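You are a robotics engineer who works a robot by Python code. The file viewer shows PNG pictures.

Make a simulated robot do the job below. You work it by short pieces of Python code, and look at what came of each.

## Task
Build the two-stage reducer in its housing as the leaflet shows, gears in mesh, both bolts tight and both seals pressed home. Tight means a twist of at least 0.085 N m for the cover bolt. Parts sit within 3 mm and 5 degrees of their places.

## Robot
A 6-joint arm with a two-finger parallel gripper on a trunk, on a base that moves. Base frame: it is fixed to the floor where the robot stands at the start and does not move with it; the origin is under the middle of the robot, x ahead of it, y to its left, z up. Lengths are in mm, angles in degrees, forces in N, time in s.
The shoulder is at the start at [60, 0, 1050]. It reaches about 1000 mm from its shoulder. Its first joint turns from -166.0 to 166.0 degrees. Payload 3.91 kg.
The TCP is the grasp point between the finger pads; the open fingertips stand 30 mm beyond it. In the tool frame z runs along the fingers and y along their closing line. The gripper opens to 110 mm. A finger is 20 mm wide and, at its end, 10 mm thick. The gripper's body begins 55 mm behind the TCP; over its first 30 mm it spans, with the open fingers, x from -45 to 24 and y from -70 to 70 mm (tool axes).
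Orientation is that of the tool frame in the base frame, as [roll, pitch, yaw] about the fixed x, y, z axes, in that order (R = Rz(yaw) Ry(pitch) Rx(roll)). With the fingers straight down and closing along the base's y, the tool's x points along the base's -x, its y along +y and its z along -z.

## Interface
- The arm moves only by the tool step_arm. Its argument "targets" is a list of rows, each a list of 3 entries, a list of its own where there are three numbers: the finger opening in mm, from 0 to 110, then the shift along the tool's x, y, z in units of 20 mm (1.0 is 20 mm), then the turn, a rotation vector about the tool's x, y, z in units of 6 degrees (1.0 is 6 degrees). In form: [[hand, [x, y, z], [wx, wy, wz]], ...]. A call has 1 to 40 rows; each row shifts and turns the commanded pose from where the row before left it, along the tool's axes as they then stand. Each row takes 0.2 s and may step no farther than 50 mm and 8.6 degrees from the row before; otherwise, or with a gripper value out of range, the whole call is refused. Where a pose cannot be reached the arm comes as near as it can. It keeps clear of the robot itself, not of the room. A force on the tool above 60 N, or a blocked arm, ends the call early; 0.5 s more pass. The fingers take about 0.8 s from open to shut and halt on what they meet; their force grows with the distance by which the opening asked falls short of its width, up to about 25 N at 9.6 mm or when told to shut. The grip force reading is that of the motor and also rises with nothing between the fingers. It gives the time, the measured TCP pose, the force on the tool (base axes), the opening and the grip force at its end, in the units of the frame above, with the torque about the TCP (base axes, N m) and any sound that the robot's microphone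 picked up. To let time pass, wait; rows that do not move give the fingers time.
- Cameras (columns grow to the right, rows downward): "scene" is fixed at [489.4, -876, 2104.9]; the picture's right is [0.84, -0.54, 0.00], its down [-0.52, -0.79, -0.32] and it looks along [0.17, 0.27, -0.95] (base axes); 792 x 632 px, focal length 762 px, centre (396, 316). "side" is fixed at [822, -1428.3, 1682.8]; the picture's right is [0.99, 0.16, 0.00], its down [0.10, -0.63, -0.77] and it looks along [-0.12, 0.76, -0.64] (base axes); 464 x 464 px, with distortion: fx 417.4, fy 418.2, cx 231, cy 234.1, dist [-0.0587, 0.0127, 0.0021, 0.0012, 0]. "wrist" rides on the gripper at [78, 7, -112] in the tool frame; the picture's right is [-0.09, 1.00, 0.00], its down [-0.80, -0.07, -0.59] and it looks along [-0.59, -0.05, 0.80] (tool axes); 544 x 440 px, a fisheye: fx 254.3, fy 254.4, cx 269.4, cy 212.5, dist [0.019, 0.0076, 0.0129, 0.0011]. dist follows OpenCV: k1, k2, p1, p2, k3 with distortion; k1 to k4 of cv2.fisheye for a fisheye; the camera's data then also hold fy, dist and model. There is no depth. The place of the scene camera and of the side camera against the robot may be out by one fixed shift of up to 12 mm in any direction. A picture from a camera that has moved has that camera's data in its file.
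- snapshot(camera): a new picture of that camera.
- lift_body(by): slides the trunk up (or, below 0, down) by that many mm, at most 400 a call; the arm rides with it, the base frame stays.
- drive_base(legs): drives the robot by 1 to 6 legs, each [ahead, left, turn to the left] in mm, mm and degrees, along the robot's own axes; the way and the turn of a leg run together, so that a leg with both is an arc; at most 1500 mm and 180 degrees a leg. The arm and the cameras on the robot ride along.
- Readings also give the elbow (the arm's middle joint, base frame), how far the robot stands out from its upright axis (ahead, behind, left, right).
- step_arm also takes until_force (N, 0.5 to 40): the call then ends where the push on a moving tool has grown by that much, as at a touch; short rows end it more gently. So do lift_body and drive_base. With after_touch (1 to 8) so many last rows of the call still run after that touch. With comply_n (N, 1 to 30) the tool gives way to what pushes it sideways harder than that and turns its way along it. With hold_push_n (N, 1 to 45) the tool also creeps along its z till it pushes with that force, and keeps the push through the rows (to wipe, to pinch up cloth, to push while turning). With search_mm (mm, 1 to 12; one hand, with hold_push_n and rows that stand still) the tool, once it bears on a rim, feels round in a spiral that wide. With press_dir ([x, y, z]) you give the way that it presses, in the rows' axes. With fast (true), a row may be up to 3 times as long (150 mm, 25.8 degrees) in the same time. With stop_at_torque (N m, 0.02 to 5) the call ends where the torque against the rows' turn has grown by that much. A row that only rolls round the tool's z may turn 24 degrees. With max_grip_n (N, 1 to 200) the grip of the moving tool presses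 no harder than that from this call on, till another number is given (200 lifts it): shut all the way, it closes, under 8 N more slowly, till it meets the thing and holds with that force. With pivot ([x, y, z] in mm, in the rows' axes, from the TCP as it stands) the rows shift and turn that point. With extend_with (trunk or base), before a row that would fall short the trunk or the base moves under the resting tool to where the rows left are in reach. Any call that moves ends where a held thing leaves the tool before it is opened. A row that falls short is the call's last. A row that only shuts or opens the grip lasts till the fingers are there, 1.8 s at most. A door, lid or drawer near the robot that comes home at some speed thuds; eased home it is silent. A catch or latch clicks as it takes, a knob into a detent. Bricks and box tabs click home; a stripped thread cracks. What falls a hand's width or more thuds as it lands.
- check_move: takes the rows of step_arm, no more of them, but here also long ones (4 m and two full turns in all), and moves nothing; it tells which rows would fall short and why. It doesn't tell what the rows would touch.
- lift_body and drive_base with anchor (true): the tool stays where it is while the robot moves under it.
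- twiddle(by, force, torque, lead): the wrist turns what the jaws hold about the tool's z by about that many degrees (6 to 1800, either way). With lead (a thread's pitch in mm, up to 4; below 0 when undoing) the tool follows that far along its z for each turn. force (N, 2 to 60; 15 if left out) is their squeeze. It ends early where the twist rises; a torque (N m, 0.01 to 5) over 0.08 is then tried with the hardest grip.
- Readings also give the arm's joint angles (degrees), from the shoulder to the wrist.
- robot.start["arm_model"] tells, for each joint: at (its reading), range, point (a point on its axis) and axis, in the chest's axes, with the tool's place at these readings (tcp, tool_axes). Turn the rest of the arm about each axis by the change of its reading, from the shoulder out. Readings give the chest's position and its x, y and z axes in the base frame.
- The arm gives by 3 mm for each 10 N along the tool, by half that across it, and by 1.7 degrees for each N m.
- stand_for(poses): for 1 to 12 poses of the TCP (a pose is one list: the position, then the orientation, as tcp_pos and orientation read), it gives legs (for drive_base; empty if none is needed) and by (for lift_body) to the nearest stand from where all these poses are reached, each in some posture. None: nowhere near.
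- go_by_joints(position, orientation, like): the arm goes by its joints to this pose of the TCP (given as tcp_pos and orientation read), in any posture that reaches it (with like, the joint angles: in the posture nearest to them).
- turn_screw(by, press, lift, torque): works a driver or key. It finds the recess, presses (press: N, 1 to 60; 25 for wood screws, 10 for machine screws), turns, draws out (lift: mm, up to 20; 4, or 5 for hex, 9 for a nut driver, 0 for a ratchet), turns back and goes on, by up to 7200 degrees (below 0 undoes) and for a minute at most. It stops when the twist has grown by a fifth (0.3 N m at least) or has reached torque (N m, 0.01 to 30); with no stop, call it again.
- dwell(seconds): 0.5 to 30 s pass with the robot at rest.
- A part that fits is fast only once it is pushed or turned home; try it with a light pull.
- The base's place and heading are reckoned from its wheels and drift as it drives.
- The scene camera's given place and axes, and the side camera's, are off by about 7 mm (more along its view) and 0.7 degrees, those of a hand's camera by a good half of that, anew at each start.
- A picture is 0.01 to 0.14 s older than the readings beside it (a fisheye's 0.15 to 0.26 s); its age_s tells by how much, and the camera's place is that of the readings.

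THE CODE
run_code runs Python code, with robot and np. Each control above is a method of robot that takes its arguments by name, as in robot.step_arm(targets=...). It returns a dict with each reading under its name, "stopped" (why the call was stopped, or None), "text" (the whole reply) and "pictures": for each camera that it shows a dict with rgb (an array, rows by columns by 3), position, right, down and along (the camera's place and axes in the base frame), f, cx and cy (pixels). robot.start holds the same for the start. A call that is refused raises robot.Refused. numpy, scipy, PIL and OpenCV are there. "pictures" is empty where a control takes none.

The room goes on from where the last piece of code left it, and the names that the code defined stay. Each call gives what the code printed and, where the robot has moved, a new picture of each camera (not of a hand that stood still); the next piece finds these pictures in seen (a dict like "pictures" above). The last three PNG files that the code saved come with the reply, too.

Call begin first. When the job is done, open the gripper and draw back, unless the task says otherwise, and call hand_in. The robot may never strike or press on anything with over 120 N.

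Request:
begin()

```text
The code runs in /workdir/runs/start0.
time: 0.0
tcp_pos: [379.0, 76.5, 1203.2]
orientation: [180.0, 0.0, -180.0]
ft_force: [-0.1, -0.3, -0.3]
torque: [0.0, -0.05, 0.04]
grip_width: 110.0
grasp_force: 0.0
joint angles: [-24.8, 2.1, 0.0, 91.6, 0.0, 86.3, 24.8]
elbow: [30.9, -14.4, 1482.2]
trunk travel left (down, up): [-465.0, 75.0]
robot x, y, heading: [1.2, -1.5, -0.1]
stands out: [427.0, 280.0, 280.0, 280.0]
chest position: [-0.2, -0.0, 1050.9]
chest axes: [[1.0, 0.0, -0.0001], [0.0, 1.0, -0.0002], [0.0001, 0.0002, 1.0]]
at 0 s; pictures: scene, wrist, side
```

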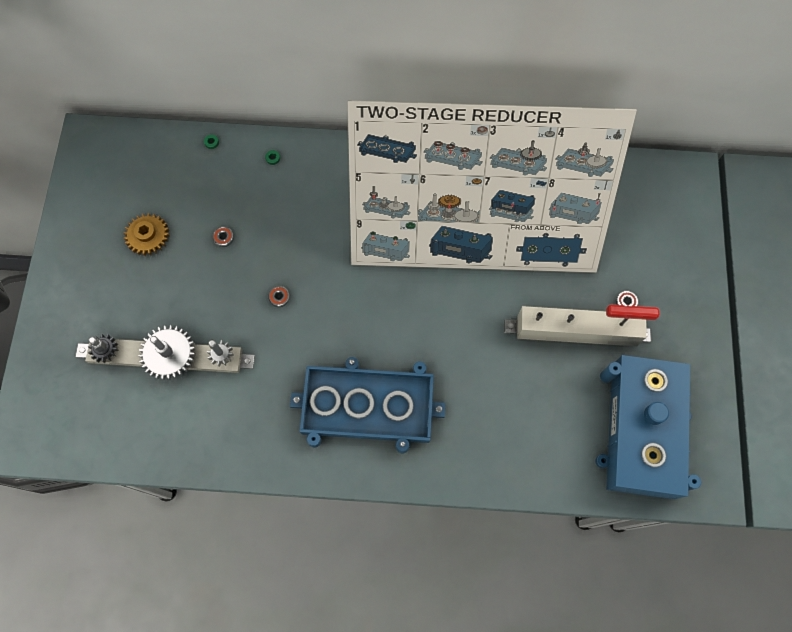

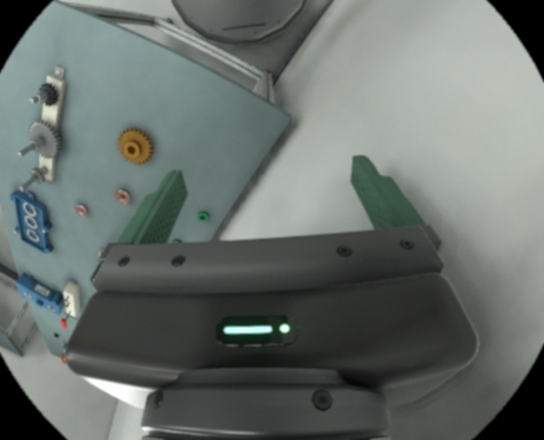

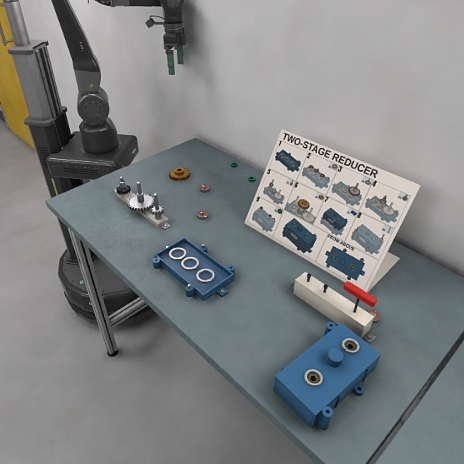

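```python
import cv2, os, time, json
from PIL import Image
print(os.getcwd())
S=robot.start
for k,v in S.items():
    if k!='pictures' and k!='text': print(k, v)
for c,p in S['pictures'].items():
    print(c,{k:v for k,v in p.items() if k!='rgb'})
def crop(img,box,s,name):
    x0,y0,x1,y1=box
    im=cv2.resize(img[y0:y1,x0:x1],None,fx=s,fy=s,interpolation=cv2.INTER_CUBIC)
    Image.fromarray(im).save(name)
sc=S['pictures']['scene']['rgb']
crop(sc,(340,90,645,280),5,'leaf.png')
crop(sc,(60,120,460,470),3.5,'parts.png')
crop(sc,(490,270,720,510),5,'right.png')
```

```text
/workdir/runs/start0
stopped None
time 0.0
tcp_pos [379.0, 76.5, 1203.2]
orientation [180.0, 0.0, -180.0]
ft_force [-0.1, -0.3, -0.3]
torque [0.0, -0.05, 0.04]
grip_width 110.0
grasp_force 0.0
joint angles [-24.8, 2.1, 0.0, 91.6, 0.0, 86.3, 24.8]
elbow [30.9, -14.4, 1482.2]
trunk travel left (down, up) [-465.0, 75.0]
robot x, y, heading [1.2, -1.5, -0.1]
stands out [427.0, 280.0, 280.0, 280.0]
chest position [-0.2, -0.0, 1050.9]
chest axes [[1.0, 0.0, -0.0001], [0.0, 1.0, -0.0002], [0.0001, 0.0002, 1.0]]
arm_model {'at': [-24.79, 2.11, 0.0, 91.6, 0.0, 86.29, 24.78], 'range': [[-164.0, 164.0], [-84.0, 118.0], [0.0, 0.0], [2.0, 152.0], [-164.0, 164.0], [-115.0, 115.0], [-172.0, 172.0]], 'point': [[59.9, -0.2, -179.9], [59.9, -0.2, 0.1], [64.2, 1.8, 129.0], [28.9, -14.6, 431.7], [130.3, 32.3, 374.3], [379.4, 75.6, 358.5], [379.4, 75.6, 288.5]], 'axis': [[0.0001, 0.0002, -1.0], [-0.4192, 0.9079, 0.0001], [0.0, 0.0, 0.0], [-0.4192, 0.9079, 0.0001], [0.906, 0.4184, -0.0646], [-0.4192, 0.9079, 0.0001], [0.0002, 0.0002, -1.0]], 'slides': [False, False, False, False, False, False, False], 'tcp': [379.4, 75.6, 153.5], 'tool_axes': [[-1.0, 0.0, -0.0002], [0.0, 1.0, 0.0002], [0.0002, 0.0002, -1.0]]}
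scene {'position': array([ 489.4, -876. , 2104.9]), 'right': array([ 0.8389, -0.5442,  0.    ]), 'down': array([-0.5156, -0.7948, -0.3201]), 'along': array([ 0.1742,  0.2685, -0.9474]), 'f': 762.0, 'cx': 396.0, 'cy': 316.0, 'age_s': 0.112}
wrist {'position': array([ 301.7,   81.7, 1314.1]), 'right': array([ 0.0877,  0.9961, -0.001 ]), 'down': array([ 0.8008, -0.0699,  0.5949]), 'along': array([ 0.5925, -0.0529, -0.8038]), 'f': 254.3, 'cx': 269.4, 'cy': 212.5, 'fy': 254.4, 'dist': array([0.019 , 0.0076, 0.0129, 0.0011]), 'model': 'fisheye', 'age_s': 0.252}
side {'position': array([  822. , -1428.3,  1682.8]), 'right': array([0.9875, 0.1577, 0.    ]), 'down': array([ 0.1012, -0.6335, -0.7671]), 'along': array([-0.121 ,  0.7575, -0.6416]), 'f': 417.4, 'cx': 231.0, 'cy': 234.1, 'fy': 418.2, 'dist': array([-0.0587,  0.0127,  0.0021,  0.0012,  0.    ]), 'model': 'radial', 'age_s': 0.089}
at 0 s; pictures: leaf.png, parts.png, right.png
```

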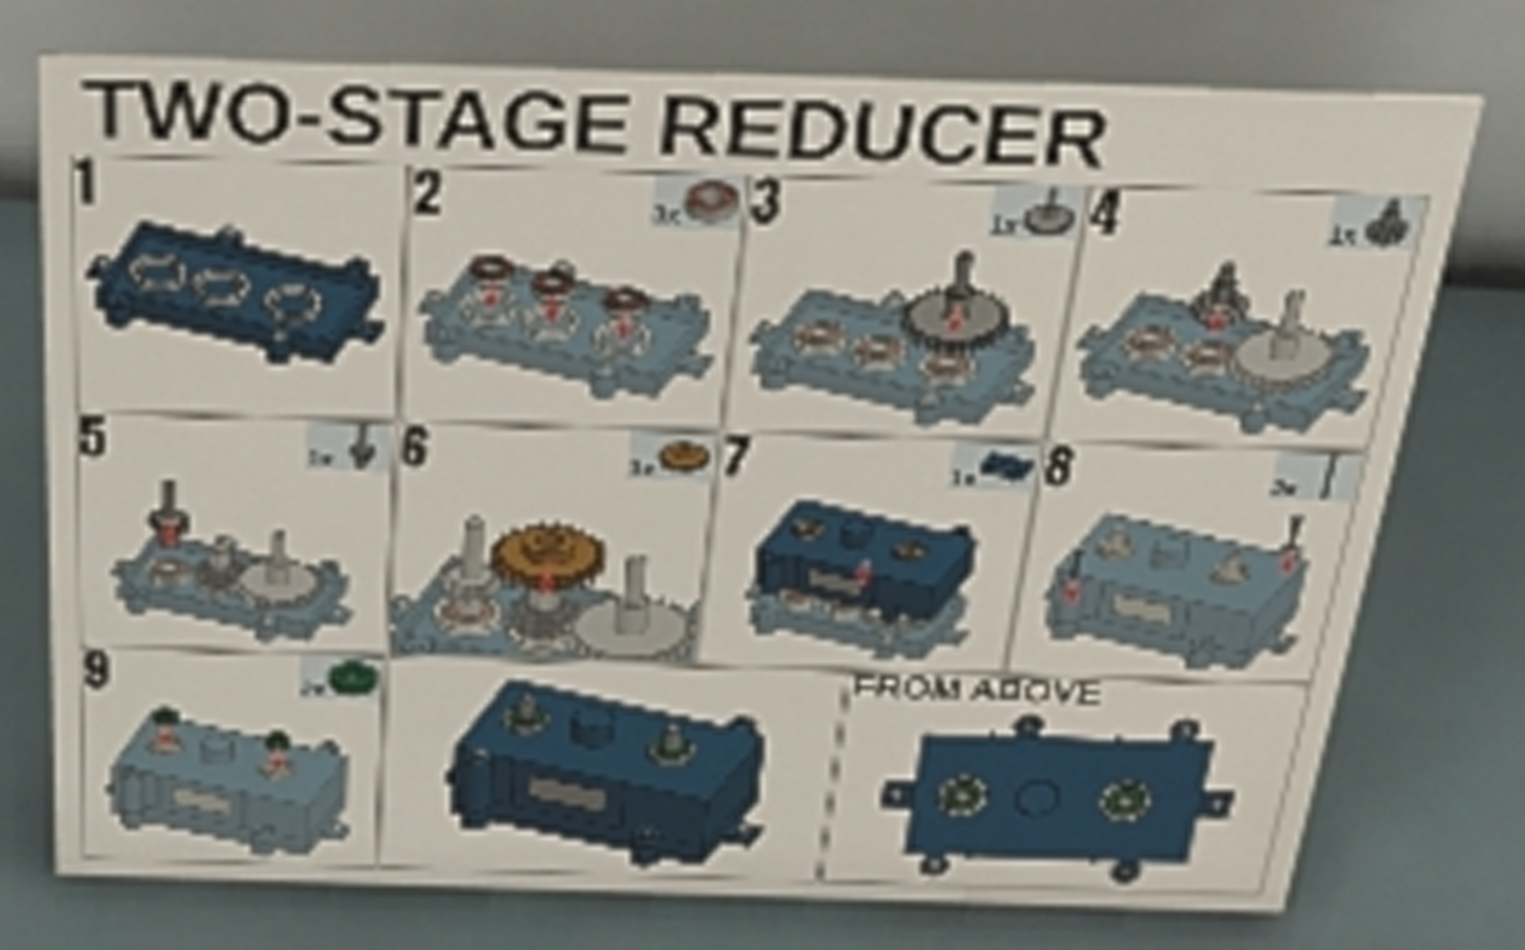

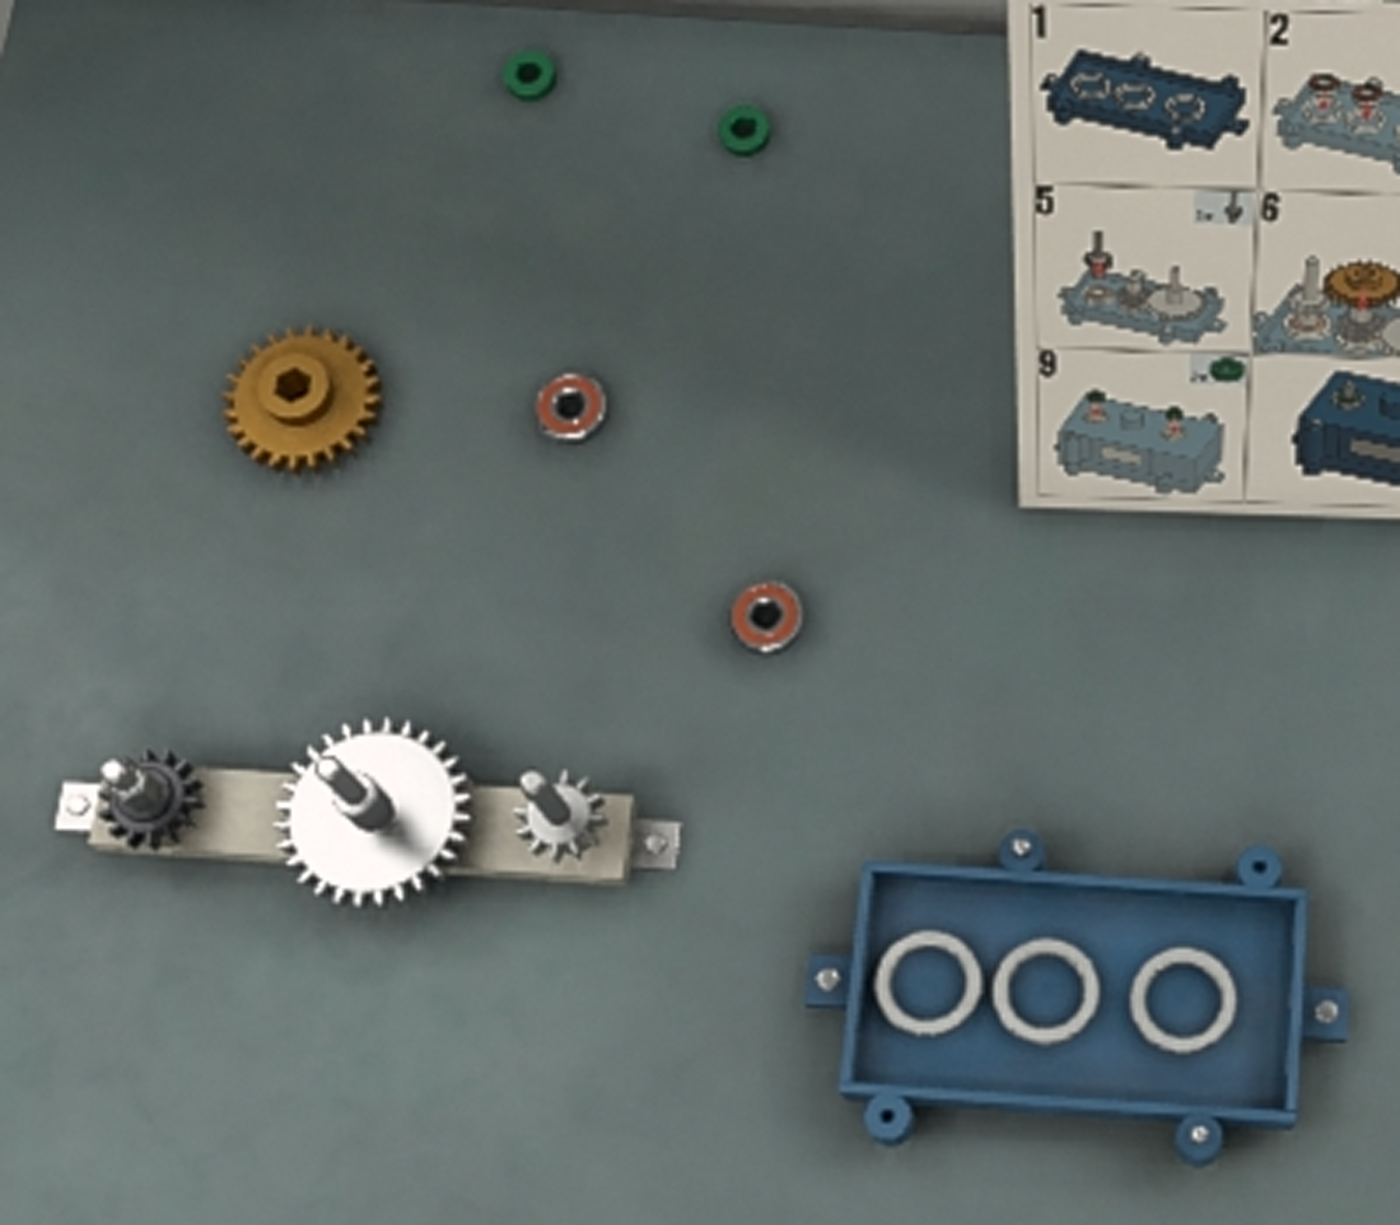

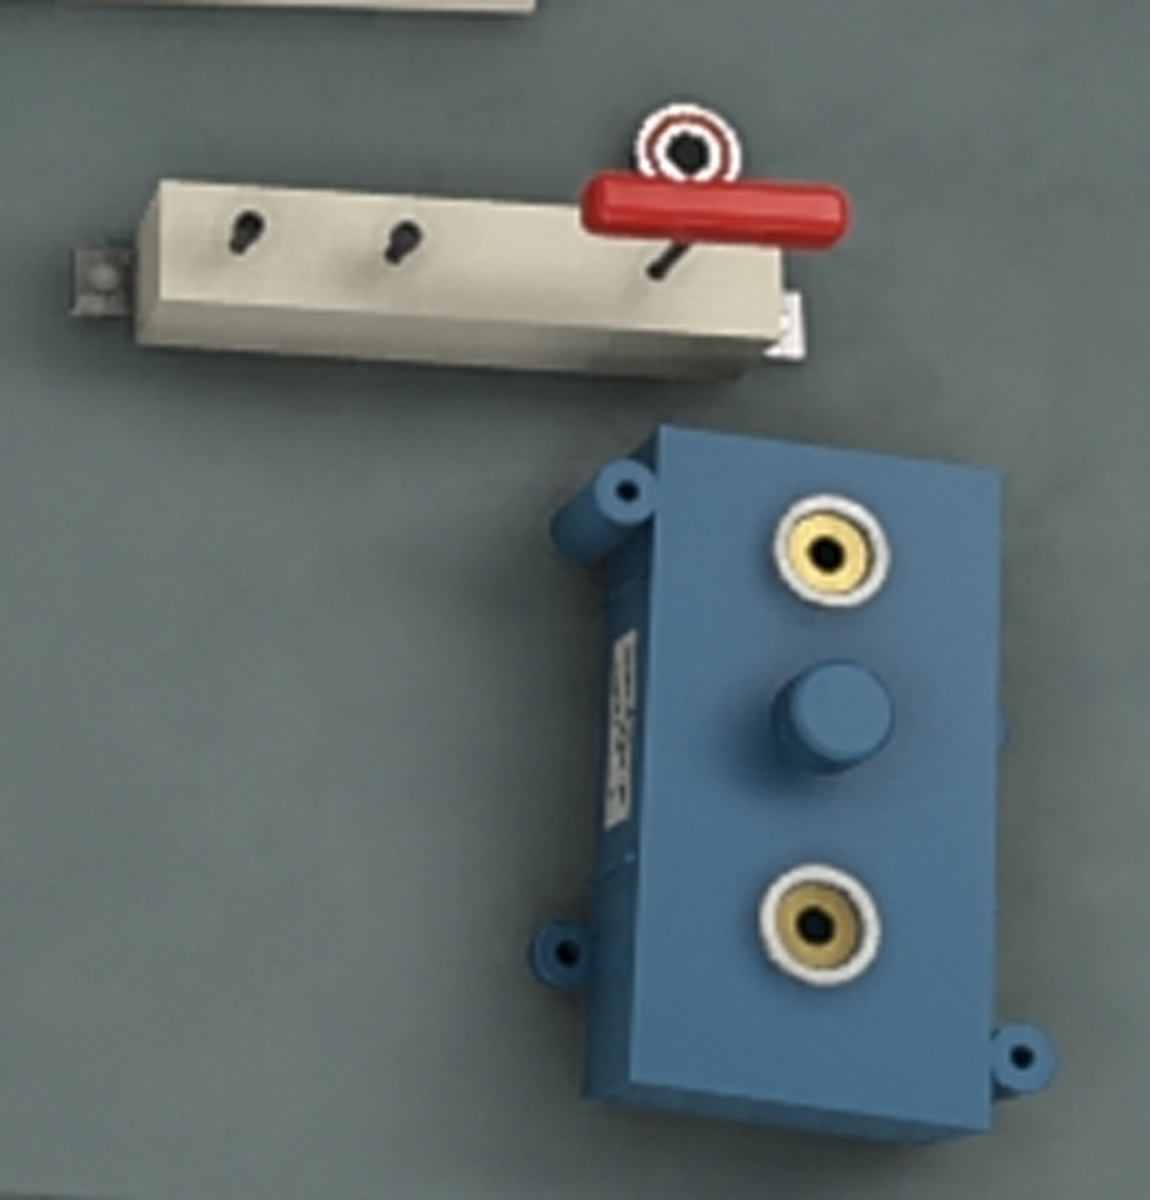

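```python
from scipy.spatial.transform import Rotation as Rot
from scipy.optimize import least_squares
np.set_printoptions(precision=2,suppress=True,linewidth=160)
def camR(p): return np.array([p['right'],p['down'],p['along']],float)
def proj(p,X):
    X=np.atleast_2d(np.array(X,float)); c=(X-np.array(p['position']))@camR(p).T
    fx=p['f'];fy=p.get('fy',fx);m=p.get('model')
    if m=='fisheye':
        r=np.hypot(c[:,0],c[:,1]);th=np.arctan2(r,c[:,2]);k=p['dist']
        td=th*(1+k[0]*th**2+k[1]*th**4+k[2]*th**6+k[3]*th**8)
        s=td/np.maximum(r,1e-9);x=c[:,0]*s;y=c[:,1]*s
    else:
        x=c[:,0]/c[:,2];y=c[:,1]/c[:,2]
        if m=='radial':
            k1,k2,p1,p2,k3=p['dist'];r2=x*x+y*y;g=1+k1*r2+k2*r2**2+k3*r2**3
            x,y=x*g+2*p1*x*y+p2*(r2+2*x*x),y*g+p1*(r2+2*y*y)+2*p2*x*y
    return np.stack([fx*x+p['cx'],fy*y+p['cy']],1)
def ray(p,uv):
    uv=np.atleast_2d(np.array(uv,float));fx=p['f'];fy=p.get('fy',fx);m=p.get('model')
    x=(uv[:,0]-p['cx'])/fx;y=(uv[:,1]-p['cy'])/fy
    if m=='fisheye':
        td=np.hypot(x,y);k=p['dist'];th=td.copy()
        for _ in range(12):
            f=th*(1+k[0]*th**2+k[1]*th**4+k[2]*th**6+k[3]*th**8)-td
            th-=f/(1+3*k[0]*th**2+5*k[1]*th**4+7*k[2]*th**6+9*k[3]*th**8)
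        s=np.sin(th)/np.maximum(td,1e-9);d=np.stack([x*s,y*s,np.cos(th)],1)
    else:
        if m=='radial':
            K=np.array([[fx,0,p['cx']],[0,fy,p['cy']],[0,0,1]])
            u=cv2.undistortPoints(uv.reshape(-1,1,2),K,np.array(p['dist'])).reshape(-1,2);x,y=u[:,0],u[:,1]
        d=np.stack([x,y,np.ones_like(x)],1)
    d=d@camR(p);return d/np.linalg.norm(d,axis=1)[:,None]
def onz(p,uv,z):
    d=ray(p,uv);o=np.array(p['position']);t=(z-o[2])/d[:,2];return np.squeeze(o+d*t[:,None])
def tri(obs):
    A=np.zeros((3,3));b=np.zeros(3)
    for p,uv in obs:
        d=ray(p,uv)[0];M=np.eye(3)-np.outer(d,d);A+=M;b+=M@np.array(p['position'])
    X=np.linalg.solve(A,b);return X,[np.round(proj(p,X)[0]-np.array(uv),1) for p,uv in obs]
P0=S['pictures']
pts={'seal1':((211,141),(234,164),(203,216)),'seal2':((273,157),(251,179),None),'brg1':((223,236),(204.5,187),(123,196)),'brg2':((279,296),(202,214),(82,210)),
'gear':((144,230),(179.5,171),(132,149)),'ring1':((325,401),(177,253),None),'ring2':((359,403),(190.5,263),None),'ring3':((398,406),(205,275),None),
'covA':((656,380),(350,345),None),'covB':((654,455),(313.5,377),None),'knob':((658,412),(336,355),None),'corner':((66,114),(195,138),(291,118))}
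for k,(a,b,c) in pts.items():
    print(k,tri([(P0['scene'],a),(P0['side'],b)]), tri([(P0['scene'],a),(P0['wrist'],c)]) if c else '')
crop(P0['side']['rgb'],(100,120,440,440),4.4,'side.png')
```

```text
seal1 (array([614.44, -50.27, 866.68]), [array([-0.3,  0.5]), array([ 0.2, -0.1])]) (array([606.25, -80.47, 905.99]), [array([-1.3,  3.2]), array([1.7, 2.5])])
seal2 (array([ 692.77, -142.47,  865.58]), [array([-0.8,  1.3]), array([ 0.7, -0.2])]) 
brg1 (array([ 539.23, -237.19,  876.11]), [array([-0.4,  0.6]), array([ 0.3, -0.1])]) (array([ 536.55, -252.2 ,  903.49]), [array([-0.9,  1.4]), array([0.7, 1.1])])
brg2 (array([ 564.26, -388.8 ,  875.14]), [array([-0.8,  1.3]), array([ 0.7, -0.2])]) (array([ 562.83, -398.17,  899.3 ]), [array([-0.8,  1.2]), array([0.5, 0.8])])
gear (array([ 427.79, -153.15,  879.89]), [array([-0.3,  0.6]), array([ 0.3, -0.1])]) (array([ 429.95, -177.11,  920.9 ]), [array([-0.4,  0.5]), array([0.3, 0.5])])
ring1 (array([ 535.32, -590.8 ,  884.48]), [array([-0.7,  1.2]), array([ 0.7, -0.2])]) 
ring2 (array([ 581.06, -622.82,  882.31]), [array([-0.3,  0.6]), array([ 0.4, -0.1])]) 
ring3 (array([ 630.93, -662.04,  883.1 ]), [array([-0.6,  1. ]), array([ 0.7, -0.2])]) 
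covA (array([ 994.17, -856.97,  921.33]), [array([-0.8,  0.9]), array([ 0.8, -0.3])]) 
covB (array([ 915.99, -947.87,  922.42]), [array([-0.6,  0.8]), array([ 0.7, -0.2])]) 
knob (array([ 959.33, -898.35,  936.1 ]), [array([-0.3,  0.3]), array([ 0.3, -0.1])]) 
corner (array([412.61, 159.53, 854.84]), [array([-0.2,  0.4]), array([ 0.2, -0. ])]) (array([414.91, 106.93, 916.96]), [array([-0.7,  1.3]), array([0.8, 1.5])])
at 0 s; pictures: side.png
```

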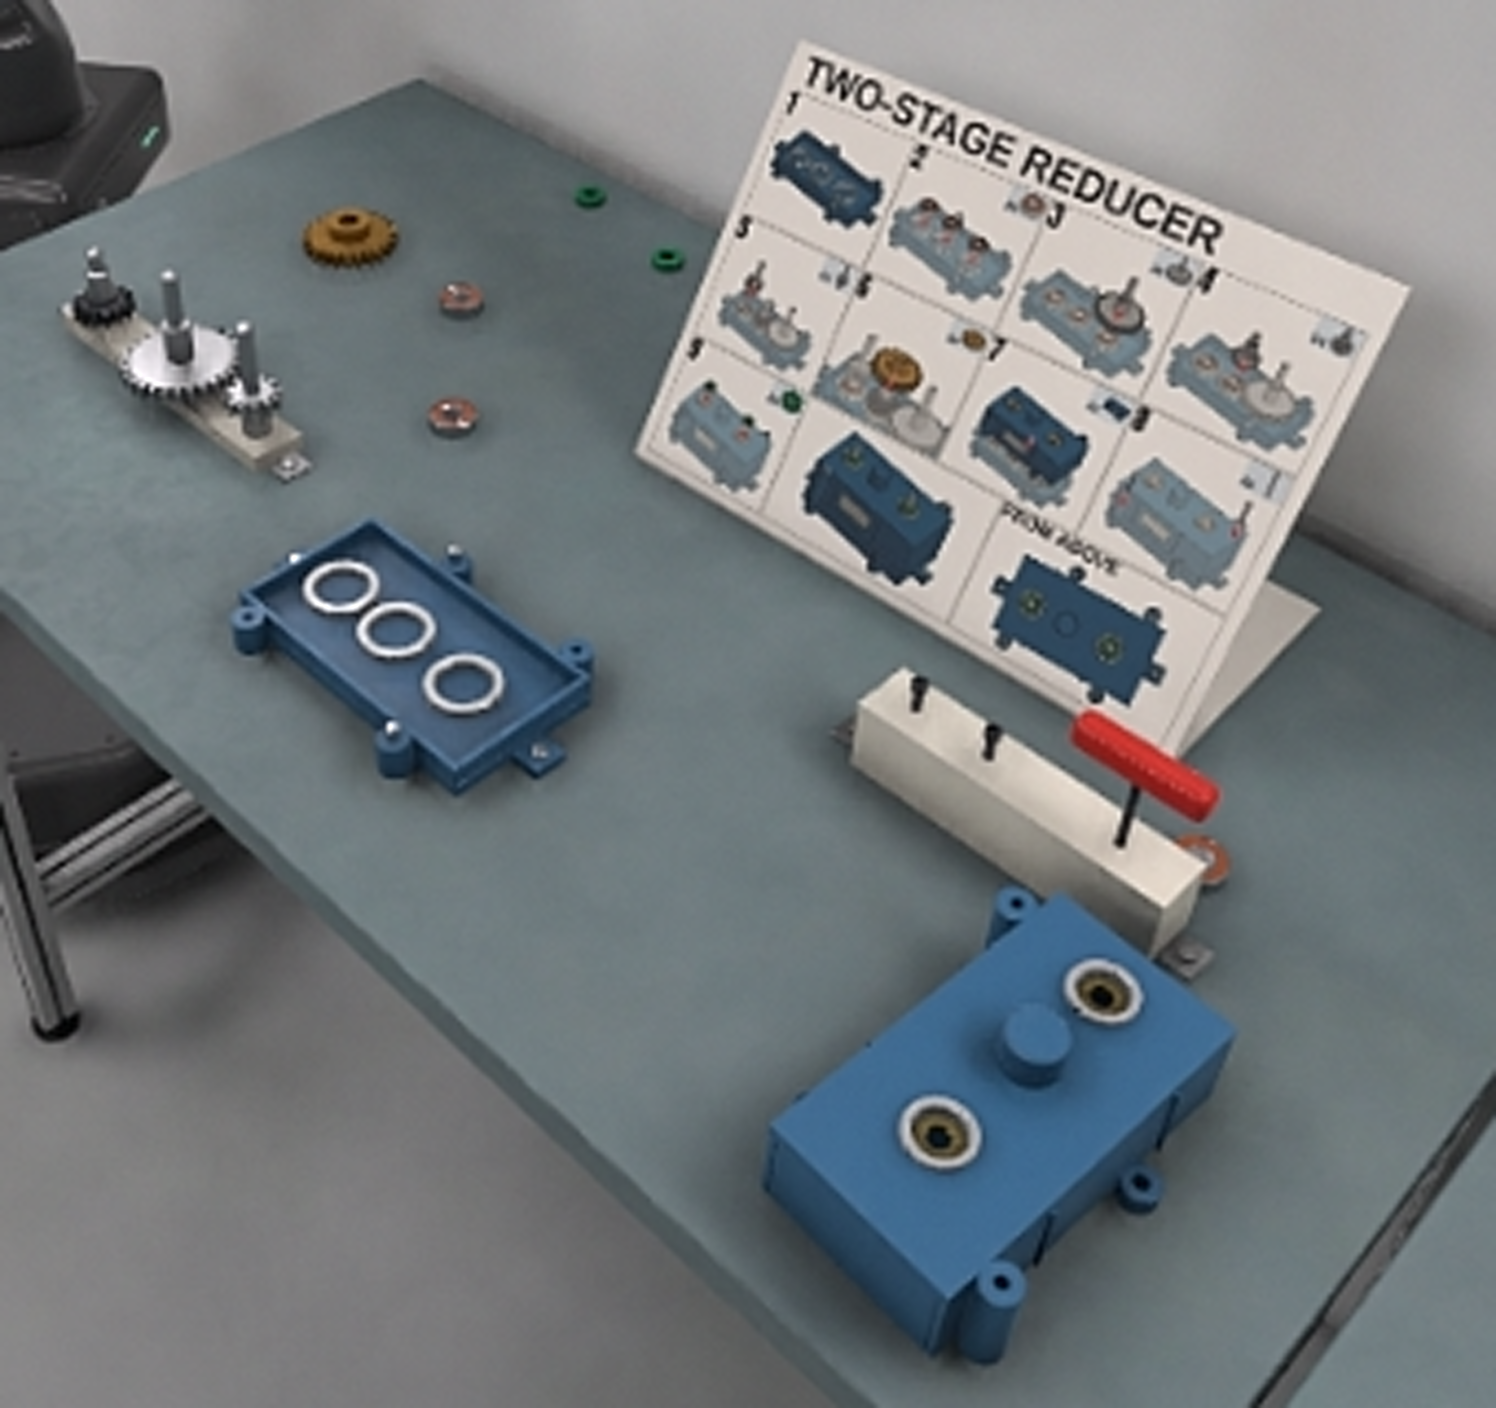

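```python
sc=P0['scene'];sd=P0['side'];wr=P0['wrist']
for z in (865,880,895):
    print('z',z)
    for n,uv in {'BL':(66,114),'L mid':(0,385),'front L':(0,477),'front R':(746,526),'back R':(719,152),'leafBL':(351,265),'leafBR':(597,272),'brg3':(627,299)}.items():
        print(n,onz(sc,uv,z))
    for n,uv in {'BL':(195,138),'FL':(45,201),'front':(300,442)}.items(): print('side',n,onz(sd,uv,z))
    for n,uv in {'BL':(291,118),'FL':(57,3)}.items(): print('wr',n,onz(wr,uv,z))
print('leaf top',tri([(sc,(348,101)),(sd,(282,129))]),tri([(sc,(636,109)),(sd,(420.5,185.5))]))
print('leaf bot',tri([(sc,(351,265)),(sd,(244.5,223))]))
print('key',tri([(sc,(633,312)),(sd,(360,294))]))
print('bolts',tri([(sc,(540,315)),(sd,(309,275))]),tri([(sc,(571,318)),(sd,(325.5,286))]))
print('shafts',tri([(sc,(93,340)),(sd,(121.5,177.5))]),tri([(sc,(154,339)),(sd,(138.5,182.5))]),tri([(sc,(212,343)),(sd,(155.5,194))]))
Image.fromarray(cv2.resize(wr['rgb'],None,fx=2.5,fy=2.5,interpolation=cv2.INTER_CUBIC)).save('w.png')
```

```text
z 865
BL [414.04 151.62 865.  ]
L mid [  97.7  -267.29  865.  ]
front L [  36.57 -407.68  865.  ]
front R [  989.17 -1116.05   865.  ]
back R [1393.76 -581.19  865.  ]
leafBL [ 702.53 -402.21  865.  ]
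leafBR [1057.02 -647.96  865.  ]
brg3 [1069.64 -716.1   865.  ]
side BL [416.93 139.29 865.  ]
side FL [  10.36 -388.16  865.  ]
side front [  897.58 -1058.07   865.  ]
wr BL [426.85 109.01 865.  ]
wr FL [ 122.38 -294.36  865.  ]
z 880
BL [414.96 139.19 880.  ]
L mid [ 102.44 -274.65  880.  ]
front L [  42.05 -413.35  880.  ]
front R [  983.12 -1113.15   880.  ]
back R [1382.82 -584.76  880.  ]
leafBL [ 699.95 -407.94  880.  ]
leafBR [1050.16 -650.72  880.  ]
brg3 [1062.62 -718.03  880.  ]
side BL [424.36 110.54 880.  ]
side FL [  25.25 -407.24  880.  ]
side front [  896.2  -1064.86   880.  ]
wr BL [422.67 108.1  880.  ]
wr FL [ 128.37 -281.8   880.  ]
z 895
BL [415.87 126.76 895.  ]
L mid [ 107.18 -282.02  895.  ]
front L [  47.53 -419.02  895.  ]
front R [  977.08 -1110.24   895.  ]
back R [1371.88 -588.32  895.  ]
leafBL [ 697.37 -413.67  895.  ]
leafBR [1043.29 -653.48  895.  ]
brg3 [1055.6  -719.97  895.  ]
side BL [431.79  81.79 895.  ]
side FL [  40.14 -426.32  895.  ]
side front [  894.81 -1071.65   895.  ]
wr BL [418.49 107.19 895.  ]
wr FL [ 134.36 -269.24  895.  ]
leaf top (array([ 791.24, -279.19, 1134.03]), [array([-0.1,  0.3]), array([ 0.1, -0. ])]) (array([1143.52, -521.87, 1131.06]), [array([-0.3,  0.3]), array([ 0.2, -0.1])])
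leaf bot (array([ 701.84, -402.74,  865.71]), [array([-0.2,  0.3]), array([ 0.2, -0. ])])
key (array([1012.06, -752.55,  973.32]), [array([-0.5,  0.6]), array([ 0.5, -0.1])])
bolts (array([ 900.18, -670.38,  934.4 ]), [array([-0.5,  0.7]), array([ 0.5, -0.2])]) (array([ 940.23, -701.49,  933.59]), [array([-0.3,  0.3]), array([ 0.2, -0.1])])
shafts (array([ 274.76, -316.5 ,  938.98]), [array([-0.3,  0.5]), array([ 0.3, -0. ])]) (array([ 360.69, -381.01,  968.77]), [array([-0.3,  0.5]), array([ 0.3, -0. ])]) (array([ 433.52, -436.41,  970.2 ]), [array([-0.2,  0.5]), array([ 0.2, -0. ])])
at 0 s; pictures: w.png
```

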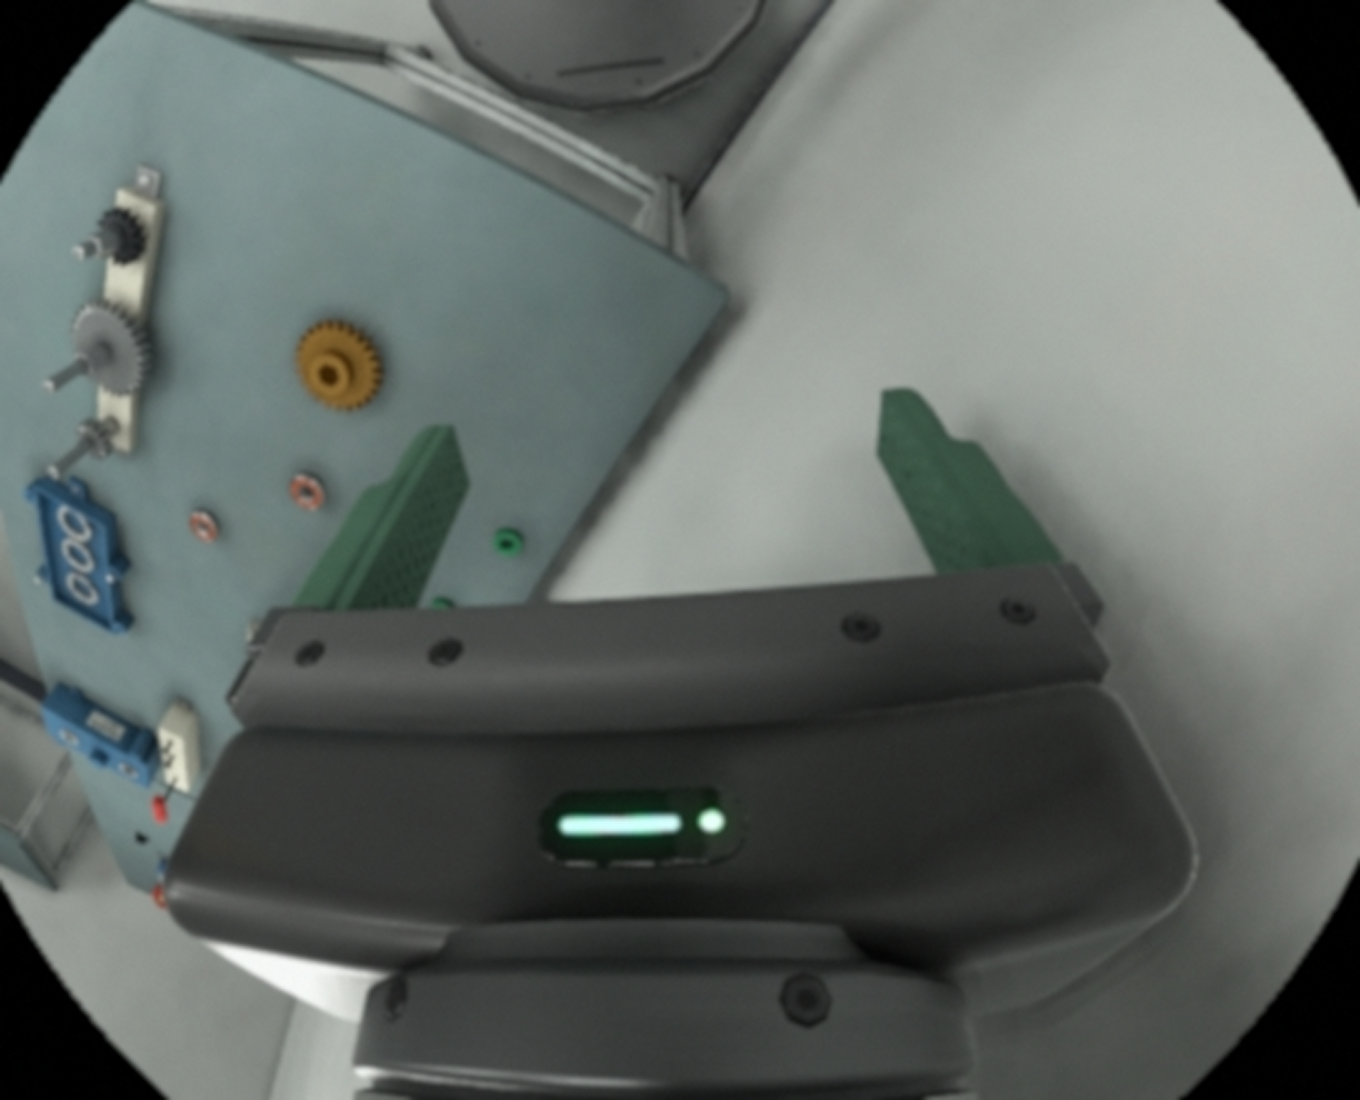

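```python
LAST=dict(S); GRIP=110.0; LOG=[]
def Rof(r): return Rot.from_euler('xyz',r['orientation'],degrees=True).as_matrix()
def Pof(r): return np.array(r['tcp_pos'],float)
def Rdown(head,tilt=0,roll=0):
    # head: direction in which the camera looks (tool -x); tilt>0 leans the fingers toward head
    R=Rot.from_euler('z',head,degrees=True).as_matrix()@np.diag([-1.,1,-1])
    return R@Rot.from_euler('y',-tilt,degrees=True).as_matrix()@Rot.from_euler('x',roll,degrees=True).as_matrix()
def headof(R): return np.degrees(np.arctan2(-R[1,0],-R[0,0]))
def brief(r,tag=''):
    R=Rof(r)
    print(tag,'t',r['time'],'p',r['tcp_pos'],'head %.1f'%headof(R),'zax',np.round(np.degrees(R[:2,2]),1),'F',r['ft_force'],'T',r['torque'],'w',r['grip_width'],'g',r['grasp_force'],'STOP:' if r['stopped'] else '',r['stopped'] or '', {k:v for k,v in r.items() if 'sound' in k or 'heard' in k} or '')
def upd(r):
    global LAST
    if 'tcp_pos' in r: LAST=r
    LOG.append({k:v for k,v in r.items() if k!='pictures'})
    return r
def rows_between(p0,R0,p1,R1,g,step=30,astep=7):
    rv=Rot.from_matrix(R0.T@R1).as_rotvec()
    n=max(1,int(np.ceil(max(np.linalg.norm(p1-p0)/step,np.degrees(np.linalg.norm(rv))/astep))))
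    rows=[];R=R0.copy();dR=Rot.from_rotvec(rv/n).as_matrix()
    for i in range(n):
        rows.append([float(g),(R.T@((p1-p0)/n)/20).tolist(),(np.degrees(rv/n)/6).tolist()]);R=R@dR
    return rows
CP=Pof(S);CR=Rof(S)
r=robot.check_move(targets=rows_between(CP,CR,np.array([480,-200,1060.]),Rdown(-36.7),110));print(r['text'])
r=upd(robot.step_arm(targets=rows_between(CP,CR,np.array([480,-200,1060.]),Rdown(-36.7),110)));print(r['text']);print(r.keys())
```

```text
every row is in reach
time: 2.8
tcp_pos: [483.5, -200.0, 1059.6]
orientation: [180.0, -0.1, 143.4]
ft_force: [-0.7, 0.0, -0.8]
torque: [-0.01, 0.02, 0.01]
grip_width: 110.0
grasp_force: 0.1
joint angles: [17.4, 27.3, 0.0, 86.2, 0.0, 66.6, 19.2]
elbow: [207.7, -46.5, 1452.5]
joints allow a turn about the tool's z of: [150.0, -190.0]
trunk travel left (down, up): [-465.0, 75.0]
robot x, y, heading: [1.2, -1.5, -0.1]
stands out: [553.0, 280.0, 280.0, 280.0]
chest position: [0.3, -0.7, 1050.1]
chest axes: [[1.0, 0.0, -0.0009], [0.0, 1.0, 0.0005], [0.0009, -0.0005, 1.0]]
dict_keys(['stopped', 'text', 'time', 'tcp_pos', 'orientation', 'ft_force', 'torque', 'grip_width', 'grasp_force', 'joint angles', 'elbow', "joints allow a turn about the tool's z of", 'trunk travel left (down, up)', 'robot x, y, heading', 'stands out', 'chest position', 'chest axes', 'pictures'])
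at 3 s; pictures: scene, wrist, side
```

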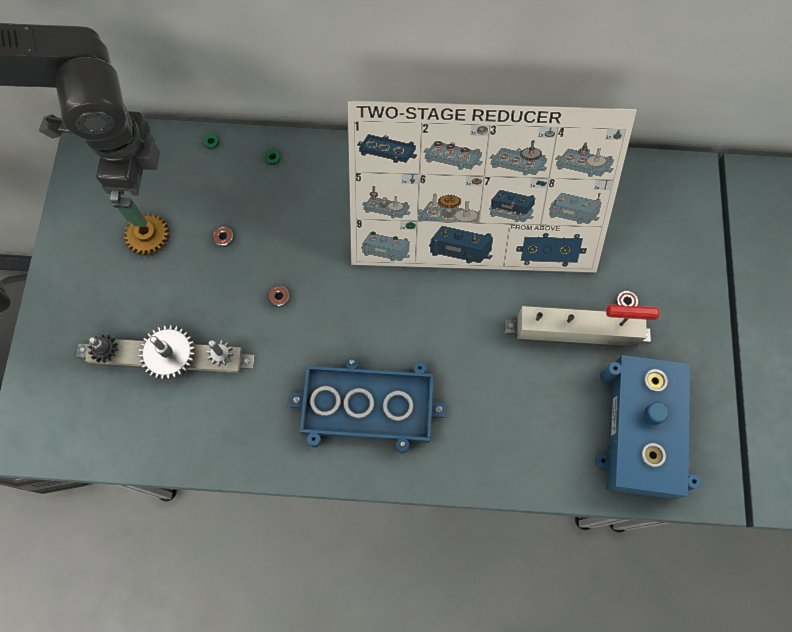

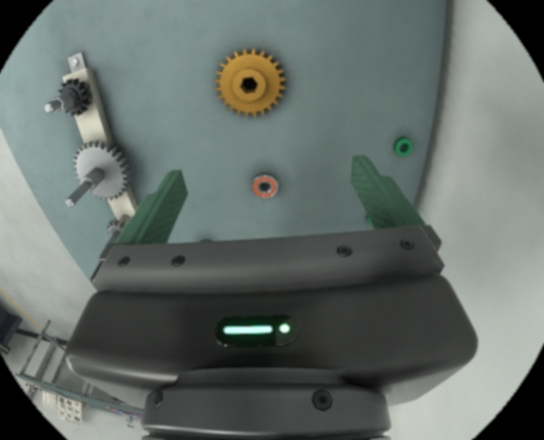

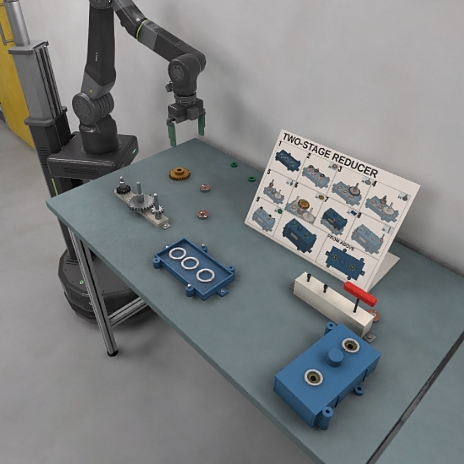

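```python
print(r['pictures'].keys())
r=upd(robot.dwell(seconds=0.5));brief(r)
r=upd(robot.step_arm(targets=[[110,[0,0,0],[0,0,0]]]*2));brief(r)
for d in ([0.5,0,0],[-0.5,0,0],[0.05,0,0],[0.05,0,0],[0,0.05,0],[0,0,0.05],[0,0,2],[0,0,-2]):
    p0=Pof(LAST);R0=Rof(LAST)
    r=upd(robot.step_arm(targets=[[110,d,[0,0,0]]]));print(d,R0.T@(Pof(r)-p0),end=' ');brief(r)
s=robot.snapshot(camera='wrist');print(s.keys());print(s['text']);print({k:v for k,v in s['pictures']['wrist'].items() if k!='rgb'})
```

```text
dict_keys([])
 t 3.3 p [483.1, -199.6, 1059.7] head -36.6 zax [0. 0.] F [0.8, -0.1, 0.6] T [0.0, -0.03, -0.01] w 110.0 g 0.0   
 t 4.4 p [481.9, -200.0, 1061.4] head -36.6 zax [0. 0.] F [-0.1, 0.1, 0.3] T [-0.01, -0.01, -0.02] w 110.0 g 0.0   
[0.5, 0, 0] [10.1  -0.15  1.1 ]  t 5.0 p [473.7, -194.1, 1060.3] head -36.6 zax [ 0.  -0.1] F [0.0, 1.0, 0.8] T [0.0, -0.02, -0.03] w 110.0 g 0.1   
[-0.5, 0, 0] [-10.81  -2.31   0.52]  t 5.6 p [481.0, -202.4, 1059.8] head -36.6 zax [-0.1  0.1] F [0.6, 1.1, 1.1] T [0.02, -0.02, -0.03] w 110.0 g 0.1   
[0.05, 0, 0] [ 1.56  1.09 -0.5 ]  t 6.1 p [480.4, -200.6, 1060.3] head -36.6 zax [-0. -0.] F [0.0, 0.0, -0.4] T [-0.03, -0.02, -0.02] w 110.0 g 0.1   
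[0.05, 0, 0] [ 1.52  0.87 -0.9 ]  t 6.6 p [479.7, -199.0, 1061.2] head -36.6 zax [-0. -0.] F [0.3, -0.5, 0.0] T [0.02, 0.02, -0.03] w 110.0 g 0.0   
[0, 0.05, 0] [ 0.32 -0.24  0.6 ]  t 7.1 p [479.3, -199.0, 1060.6] head -36.6 zax [-0. -0.] F [-0.1, 0.9, -0.2] T [0.0, -0.02, 0.06] w 110.0 g 0.0   
[0, 0, 0.05] [0.33 1.62 1.8 ]  t 7.7 p [480.0, -197.5, 1058.8] head -36.6 zax [-0. -0.] F [0.3, 0.1, 0.6] T [0.01, 0.01, 0.0] w 110.0 g 0.0   
[0, 0, 2] [-0.38 -3.2  40.8 ]  t 8.4 p [478.4, -200.3, 1018.0] head -36.6 zax [-0.1  0.1] F [0.7, 0.3, -0.5] T [0.01, -0.02, 0.01] w 110.0 g 0.1   
[0, 0, -2] [ -0.96   2.64 -42.2 ]  t 9.0 p [480.8, -198.8, 1060.2] head -36.7 zax [ 0.1 -0.1] F [0.6, -0.3, -0.1] T [-0.01, 0.03, 0.02] w 110.0 g 0.1   
dict_keys(['stopped', 'text', 'taken', 'pictures'])
taken
{'position': array([ 420. , -148.5, 1169.8]), 'right': array([0.66, 0.75, 0.  ]), 'down': array([ 0.6 , -0.54,  0.59]), 'along': array([ 0.44, -0.39, -0.81]), 'f': 254.3, 'cx': 269.4, 'cy': 212.5, 'fy': 254.4, 'dist': array([0.02, 0.01, 0.01, 0.  ]), 'model': 'fisheye', 'age_s': 0.25}
at 9 s; pictures: scene, wrist, side
```

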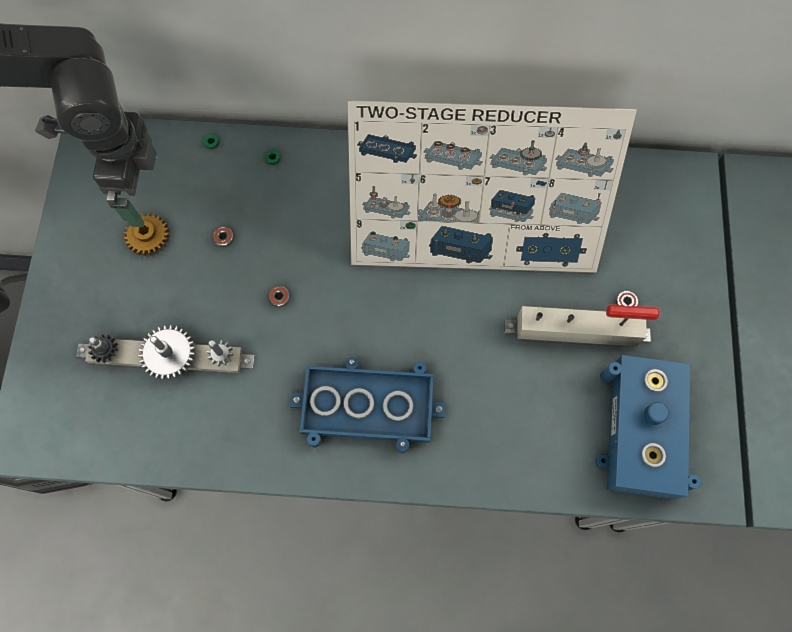

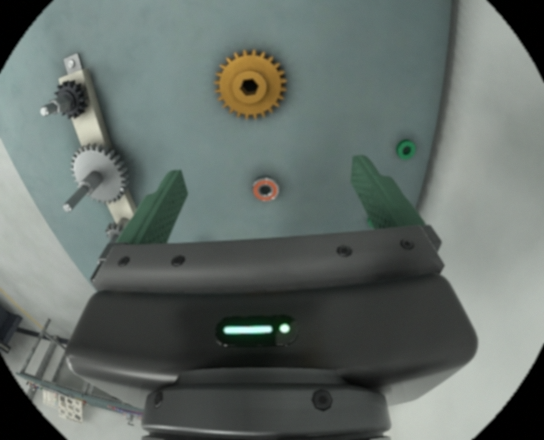

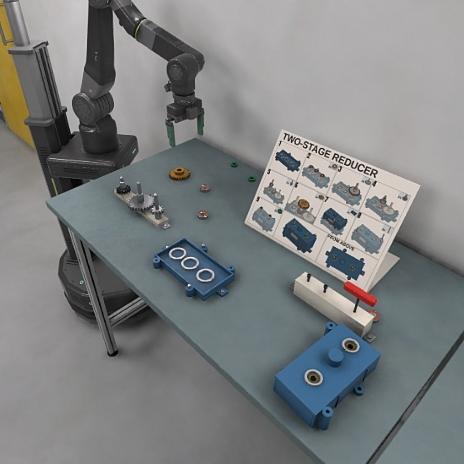

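```python
def snap(c='wrist'):
    return robot.snapshot(camera=c)['pictures'][c]
def settle_snap():
    r=upd(robot.dwell(seconds=0.5));p=snap();p['r']={k:v for k,v in r.items() if k not in('pictures','text')};return p
r=upd(robot.step_arm(targets=[[110,[0,0,1.5],[0,0,0]]]*2))
T=[]
cum=np.zeros(3)
for d in ([0,0,0],[0,0,0],[1,0,0],[1,0,0],[0,1,0],[0,1,0],[-1,0,0],[-1,0,0],[0,-1,0],[0,-1,0],[10,0,0],[-10,0,0],[0,10,0],[0,-10,0],[0,0,-20],[0,0,20],[.3,0,0],[.3,0,0],[.3,0,0]):
    r=upd(robot.step_arm(targets=[[110,list(np.array(d)/20),[0,0,0]]]));cum+=d
    p=settle_snap();p['cum']=cum.copy();p['r0']=r['tcp_pos'];T.append(p)
def track(im0,im1,c,h=22):
    a=cv2.cvtColor(im0,cv2.COLOR_RGB2GRAY);b=cv2.cvtColor(im1,cv2.COLOR_RGB2GRAY)
    q,st,e=cv2.calcOpticalFlowPyrLK(a,b,np.array([[c]],np.float32),None,winSize=(2*h+1,2*h+1),maxLevel=2,criteria=(3,50,0.001))
    return q[0,0]
R0=Rof(T[0]['r'])
Image.fromarray(cv2.resize(T[0]['rgb'],None,fx=2.5,fy=2.5,interpolation=cv2.INTER_CUBIC)).save('w.png')
im=T[0]['rgb'].astype(int);m=(im[...,0]-im[...,2]>60);m[170:]=0;yy,xx=np.nonzero(m);c=(xx.mean(),yy.mean());print(c)
X0=onz(T[0],c,880)
for p in T:
    q=track(T[0]['rgb'],p['rgb'],c,40)
    X=onz(T[0],q,880)
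    print(p['cum'],'read',R0.T@(Pof(p['r'])-Pof(T[0]['r'])),R0.T@(np.array(p['r0'])-Pof(T[0]['r'])),'img',-R0.T@(X-X0),p['r']['joint angles'],p['r']['chest position'])
```

```text
(np.float64(245.53945480631276), np.float64(91.81181252989))
[0. 0. 0.] read [0. 0. 0.] [ 0.  -0.   0.2] img [ 0. -0. -0.] [17.4, 31.8, 0.0, 91.0, 0.0, 57.1, 19.3] [0.4, -0.8, 1050.1]
[0. 0. 0.] read [0. 0. 0.] [0. 0. 0.] img [ 0.01 -0.07 -0.  ] [17.4, 31.8, 0.0, 91.0, 0.0, 57.1, 19.3] [0.4, -0.8, 1050.1]
[1. 0. 0.] read [0.21 1.46 0.1 ] [0.23 1.32 0.1 ] img [ 1.57 -0.15 -0.  ] [17.3, 31.6, 0.0, 91.2, 0.0, 57.1, 19.3] [0.4, -0.8, 1050.1]
[2. 0. 0.] read [3.23 2.34 0.8 ] [3.23 2.34 0.8 ] img [ 3.04 -0.22 -0.  ] [17.2, 31.4, 0.0, 91.4, 0.0, 57.1, 19.4] [0.4, -0.8, 1050.1]
[2. 1. 0.] read [ 3.25  2.7  -0.2 ] [ 3.25  2.7  -0.3 ] img [4.05 0.79 0.  ] [17.1, 31.3, 0.0, 91.6, 0.0, 57.1, 19.5] [0.4, -0.8, 1050.1]
[2. 2. 0.] read [2.71 2.97 0.  ] [2.71 2.97 0.1 ] img [3.07 2.   0.  ] [17.0, 31.5, 0.0, 91.4, 0.0, 57.1, 19.6] [0.4, -0.8, 1050.1]
[1. 2. 0.] read [ 2.71  2.97 -0.1 ] [ 2.71  2.97 -0.1 ] img [3.09 1.98 0.  ] [17.0, 31.5, 0.0, 91.4, 0.0, 57.1, 19.6] [0.4, -0.8, 1050.1]
[0. 2. 0.] read [ 1.62  4.53 -0.4 ] [ 1.6   4.67 -0.4 ] img [1.93 2.03 0.  ] [17.0, 31.6, 0.0, 91.2, 0.0, 57.2, 19.6] [0.4, -0.8, 1050.1]
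[0. 1. 0.] read [2.11 1.17 0.8 ] [2.11 1.17 0.8 ] img [1.9  1.15 0.  ] [17.1, 31.7, 0.0, 91.2, 0.0, 57.1, 19.5] [0.4, -0.8, 1050.1]
[0. 0. 0.] read [0.87 1.34 2.1 ] [0.87 1.34 2.1 ] img [1.74 0.12 0.  ] [17.3, 31.6, 0.0, 91.2, 0.0, 57.1, 19.3] [0.4, -0.8, 1050.1]
[10.  0.  0.] read [10.35  1.53  0.8 ] [10.73  1.37  0.9 ] img [11.25 -0.43 -0.  ] [16.9, 30.7, 0.0, 92.8, 0.0, 56.5, 19.7] [0.4, -0.8, 1050.1]
[0. 0. 0.] read [0.59 2.8  0.6 ] [0.29 2.9  0.6 ] img [0.91 0.31 0.  ] [17.3, 31.6, 0.0, 91.1, 0.0, 57.2, 19.3] [0.4, -0.8, 1050.1]
[ 0. 10.  0.] read [ 0.77 11.26 -0.2 ] [ 0.79 11.62 -0.1 ] img [ 1.44 10.37  0.  ] [16.1, 31.8, 0.0, 90.8, 0.0, 57.3, 20.5] [0.4, -0.8, 1050.1]
[0. 0. 0.] read [-0.34  3.24 -1.5 ] [-0.28  3.32 -1.4 ] img [0.67 0.04 0.  ] [17.3, 31.6, 0.0, 91.0, 0.0, 57.3, 19.3] [0.4, -0.8, 1050.1]
[  0.   0. -20.] read [  0.47   1.64 -19.6 ] [  0.69   1.6  -19.9 ] img [-2.2  -1.48 -0.  ] [17.3, 30.0, 0.0, 89.7, 0.0, 60.3, 19.3] [0.4, -0.8, 1050.1]
[0. 0. 0.] read [ 0.45  2.28 -0.4 ] [0.21 2.46 0.1 ] img [1.17 0.16 0.  ] [17.3, 31.6, 0.0, 91.1, 0.0, 57.2, 19.3] [0.4, -0.8, 1050.1]
[0.3 0.  0. ] read [0.83 2.12 0.1 ] [ 0.45  2.28 -0.4 ] img [1.08 0.2  0.  ] [17.3, 31.6, 0.0, 91.1, 0.0, 57.2, 19.3] [0.4, -0.8, 1050.1]
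[0.6 0.  0. ] read [ 2.37  2.85 -0.5 ] [ 2.45  2.79 -0.4 ] img [2.23 0.2  0.  ] [17.2, 31.6, 0.0, 91.3, 0.0, 57.1, 19.4] [0.4, -0.8, 1050.1]
[0.9 0.  0. ] read [ 2.37  2.85 -0.5 ] [ 2.37  2.85 -0.5 ] img [2.21 0.21 0.  ] [17.2, 31.6, 0.0, 91.3, 0.0, 57.1, 19.4] [0.4, -0.8, 1050.1]
at 28 s; pictures: scene, wrist, side, w.png
```

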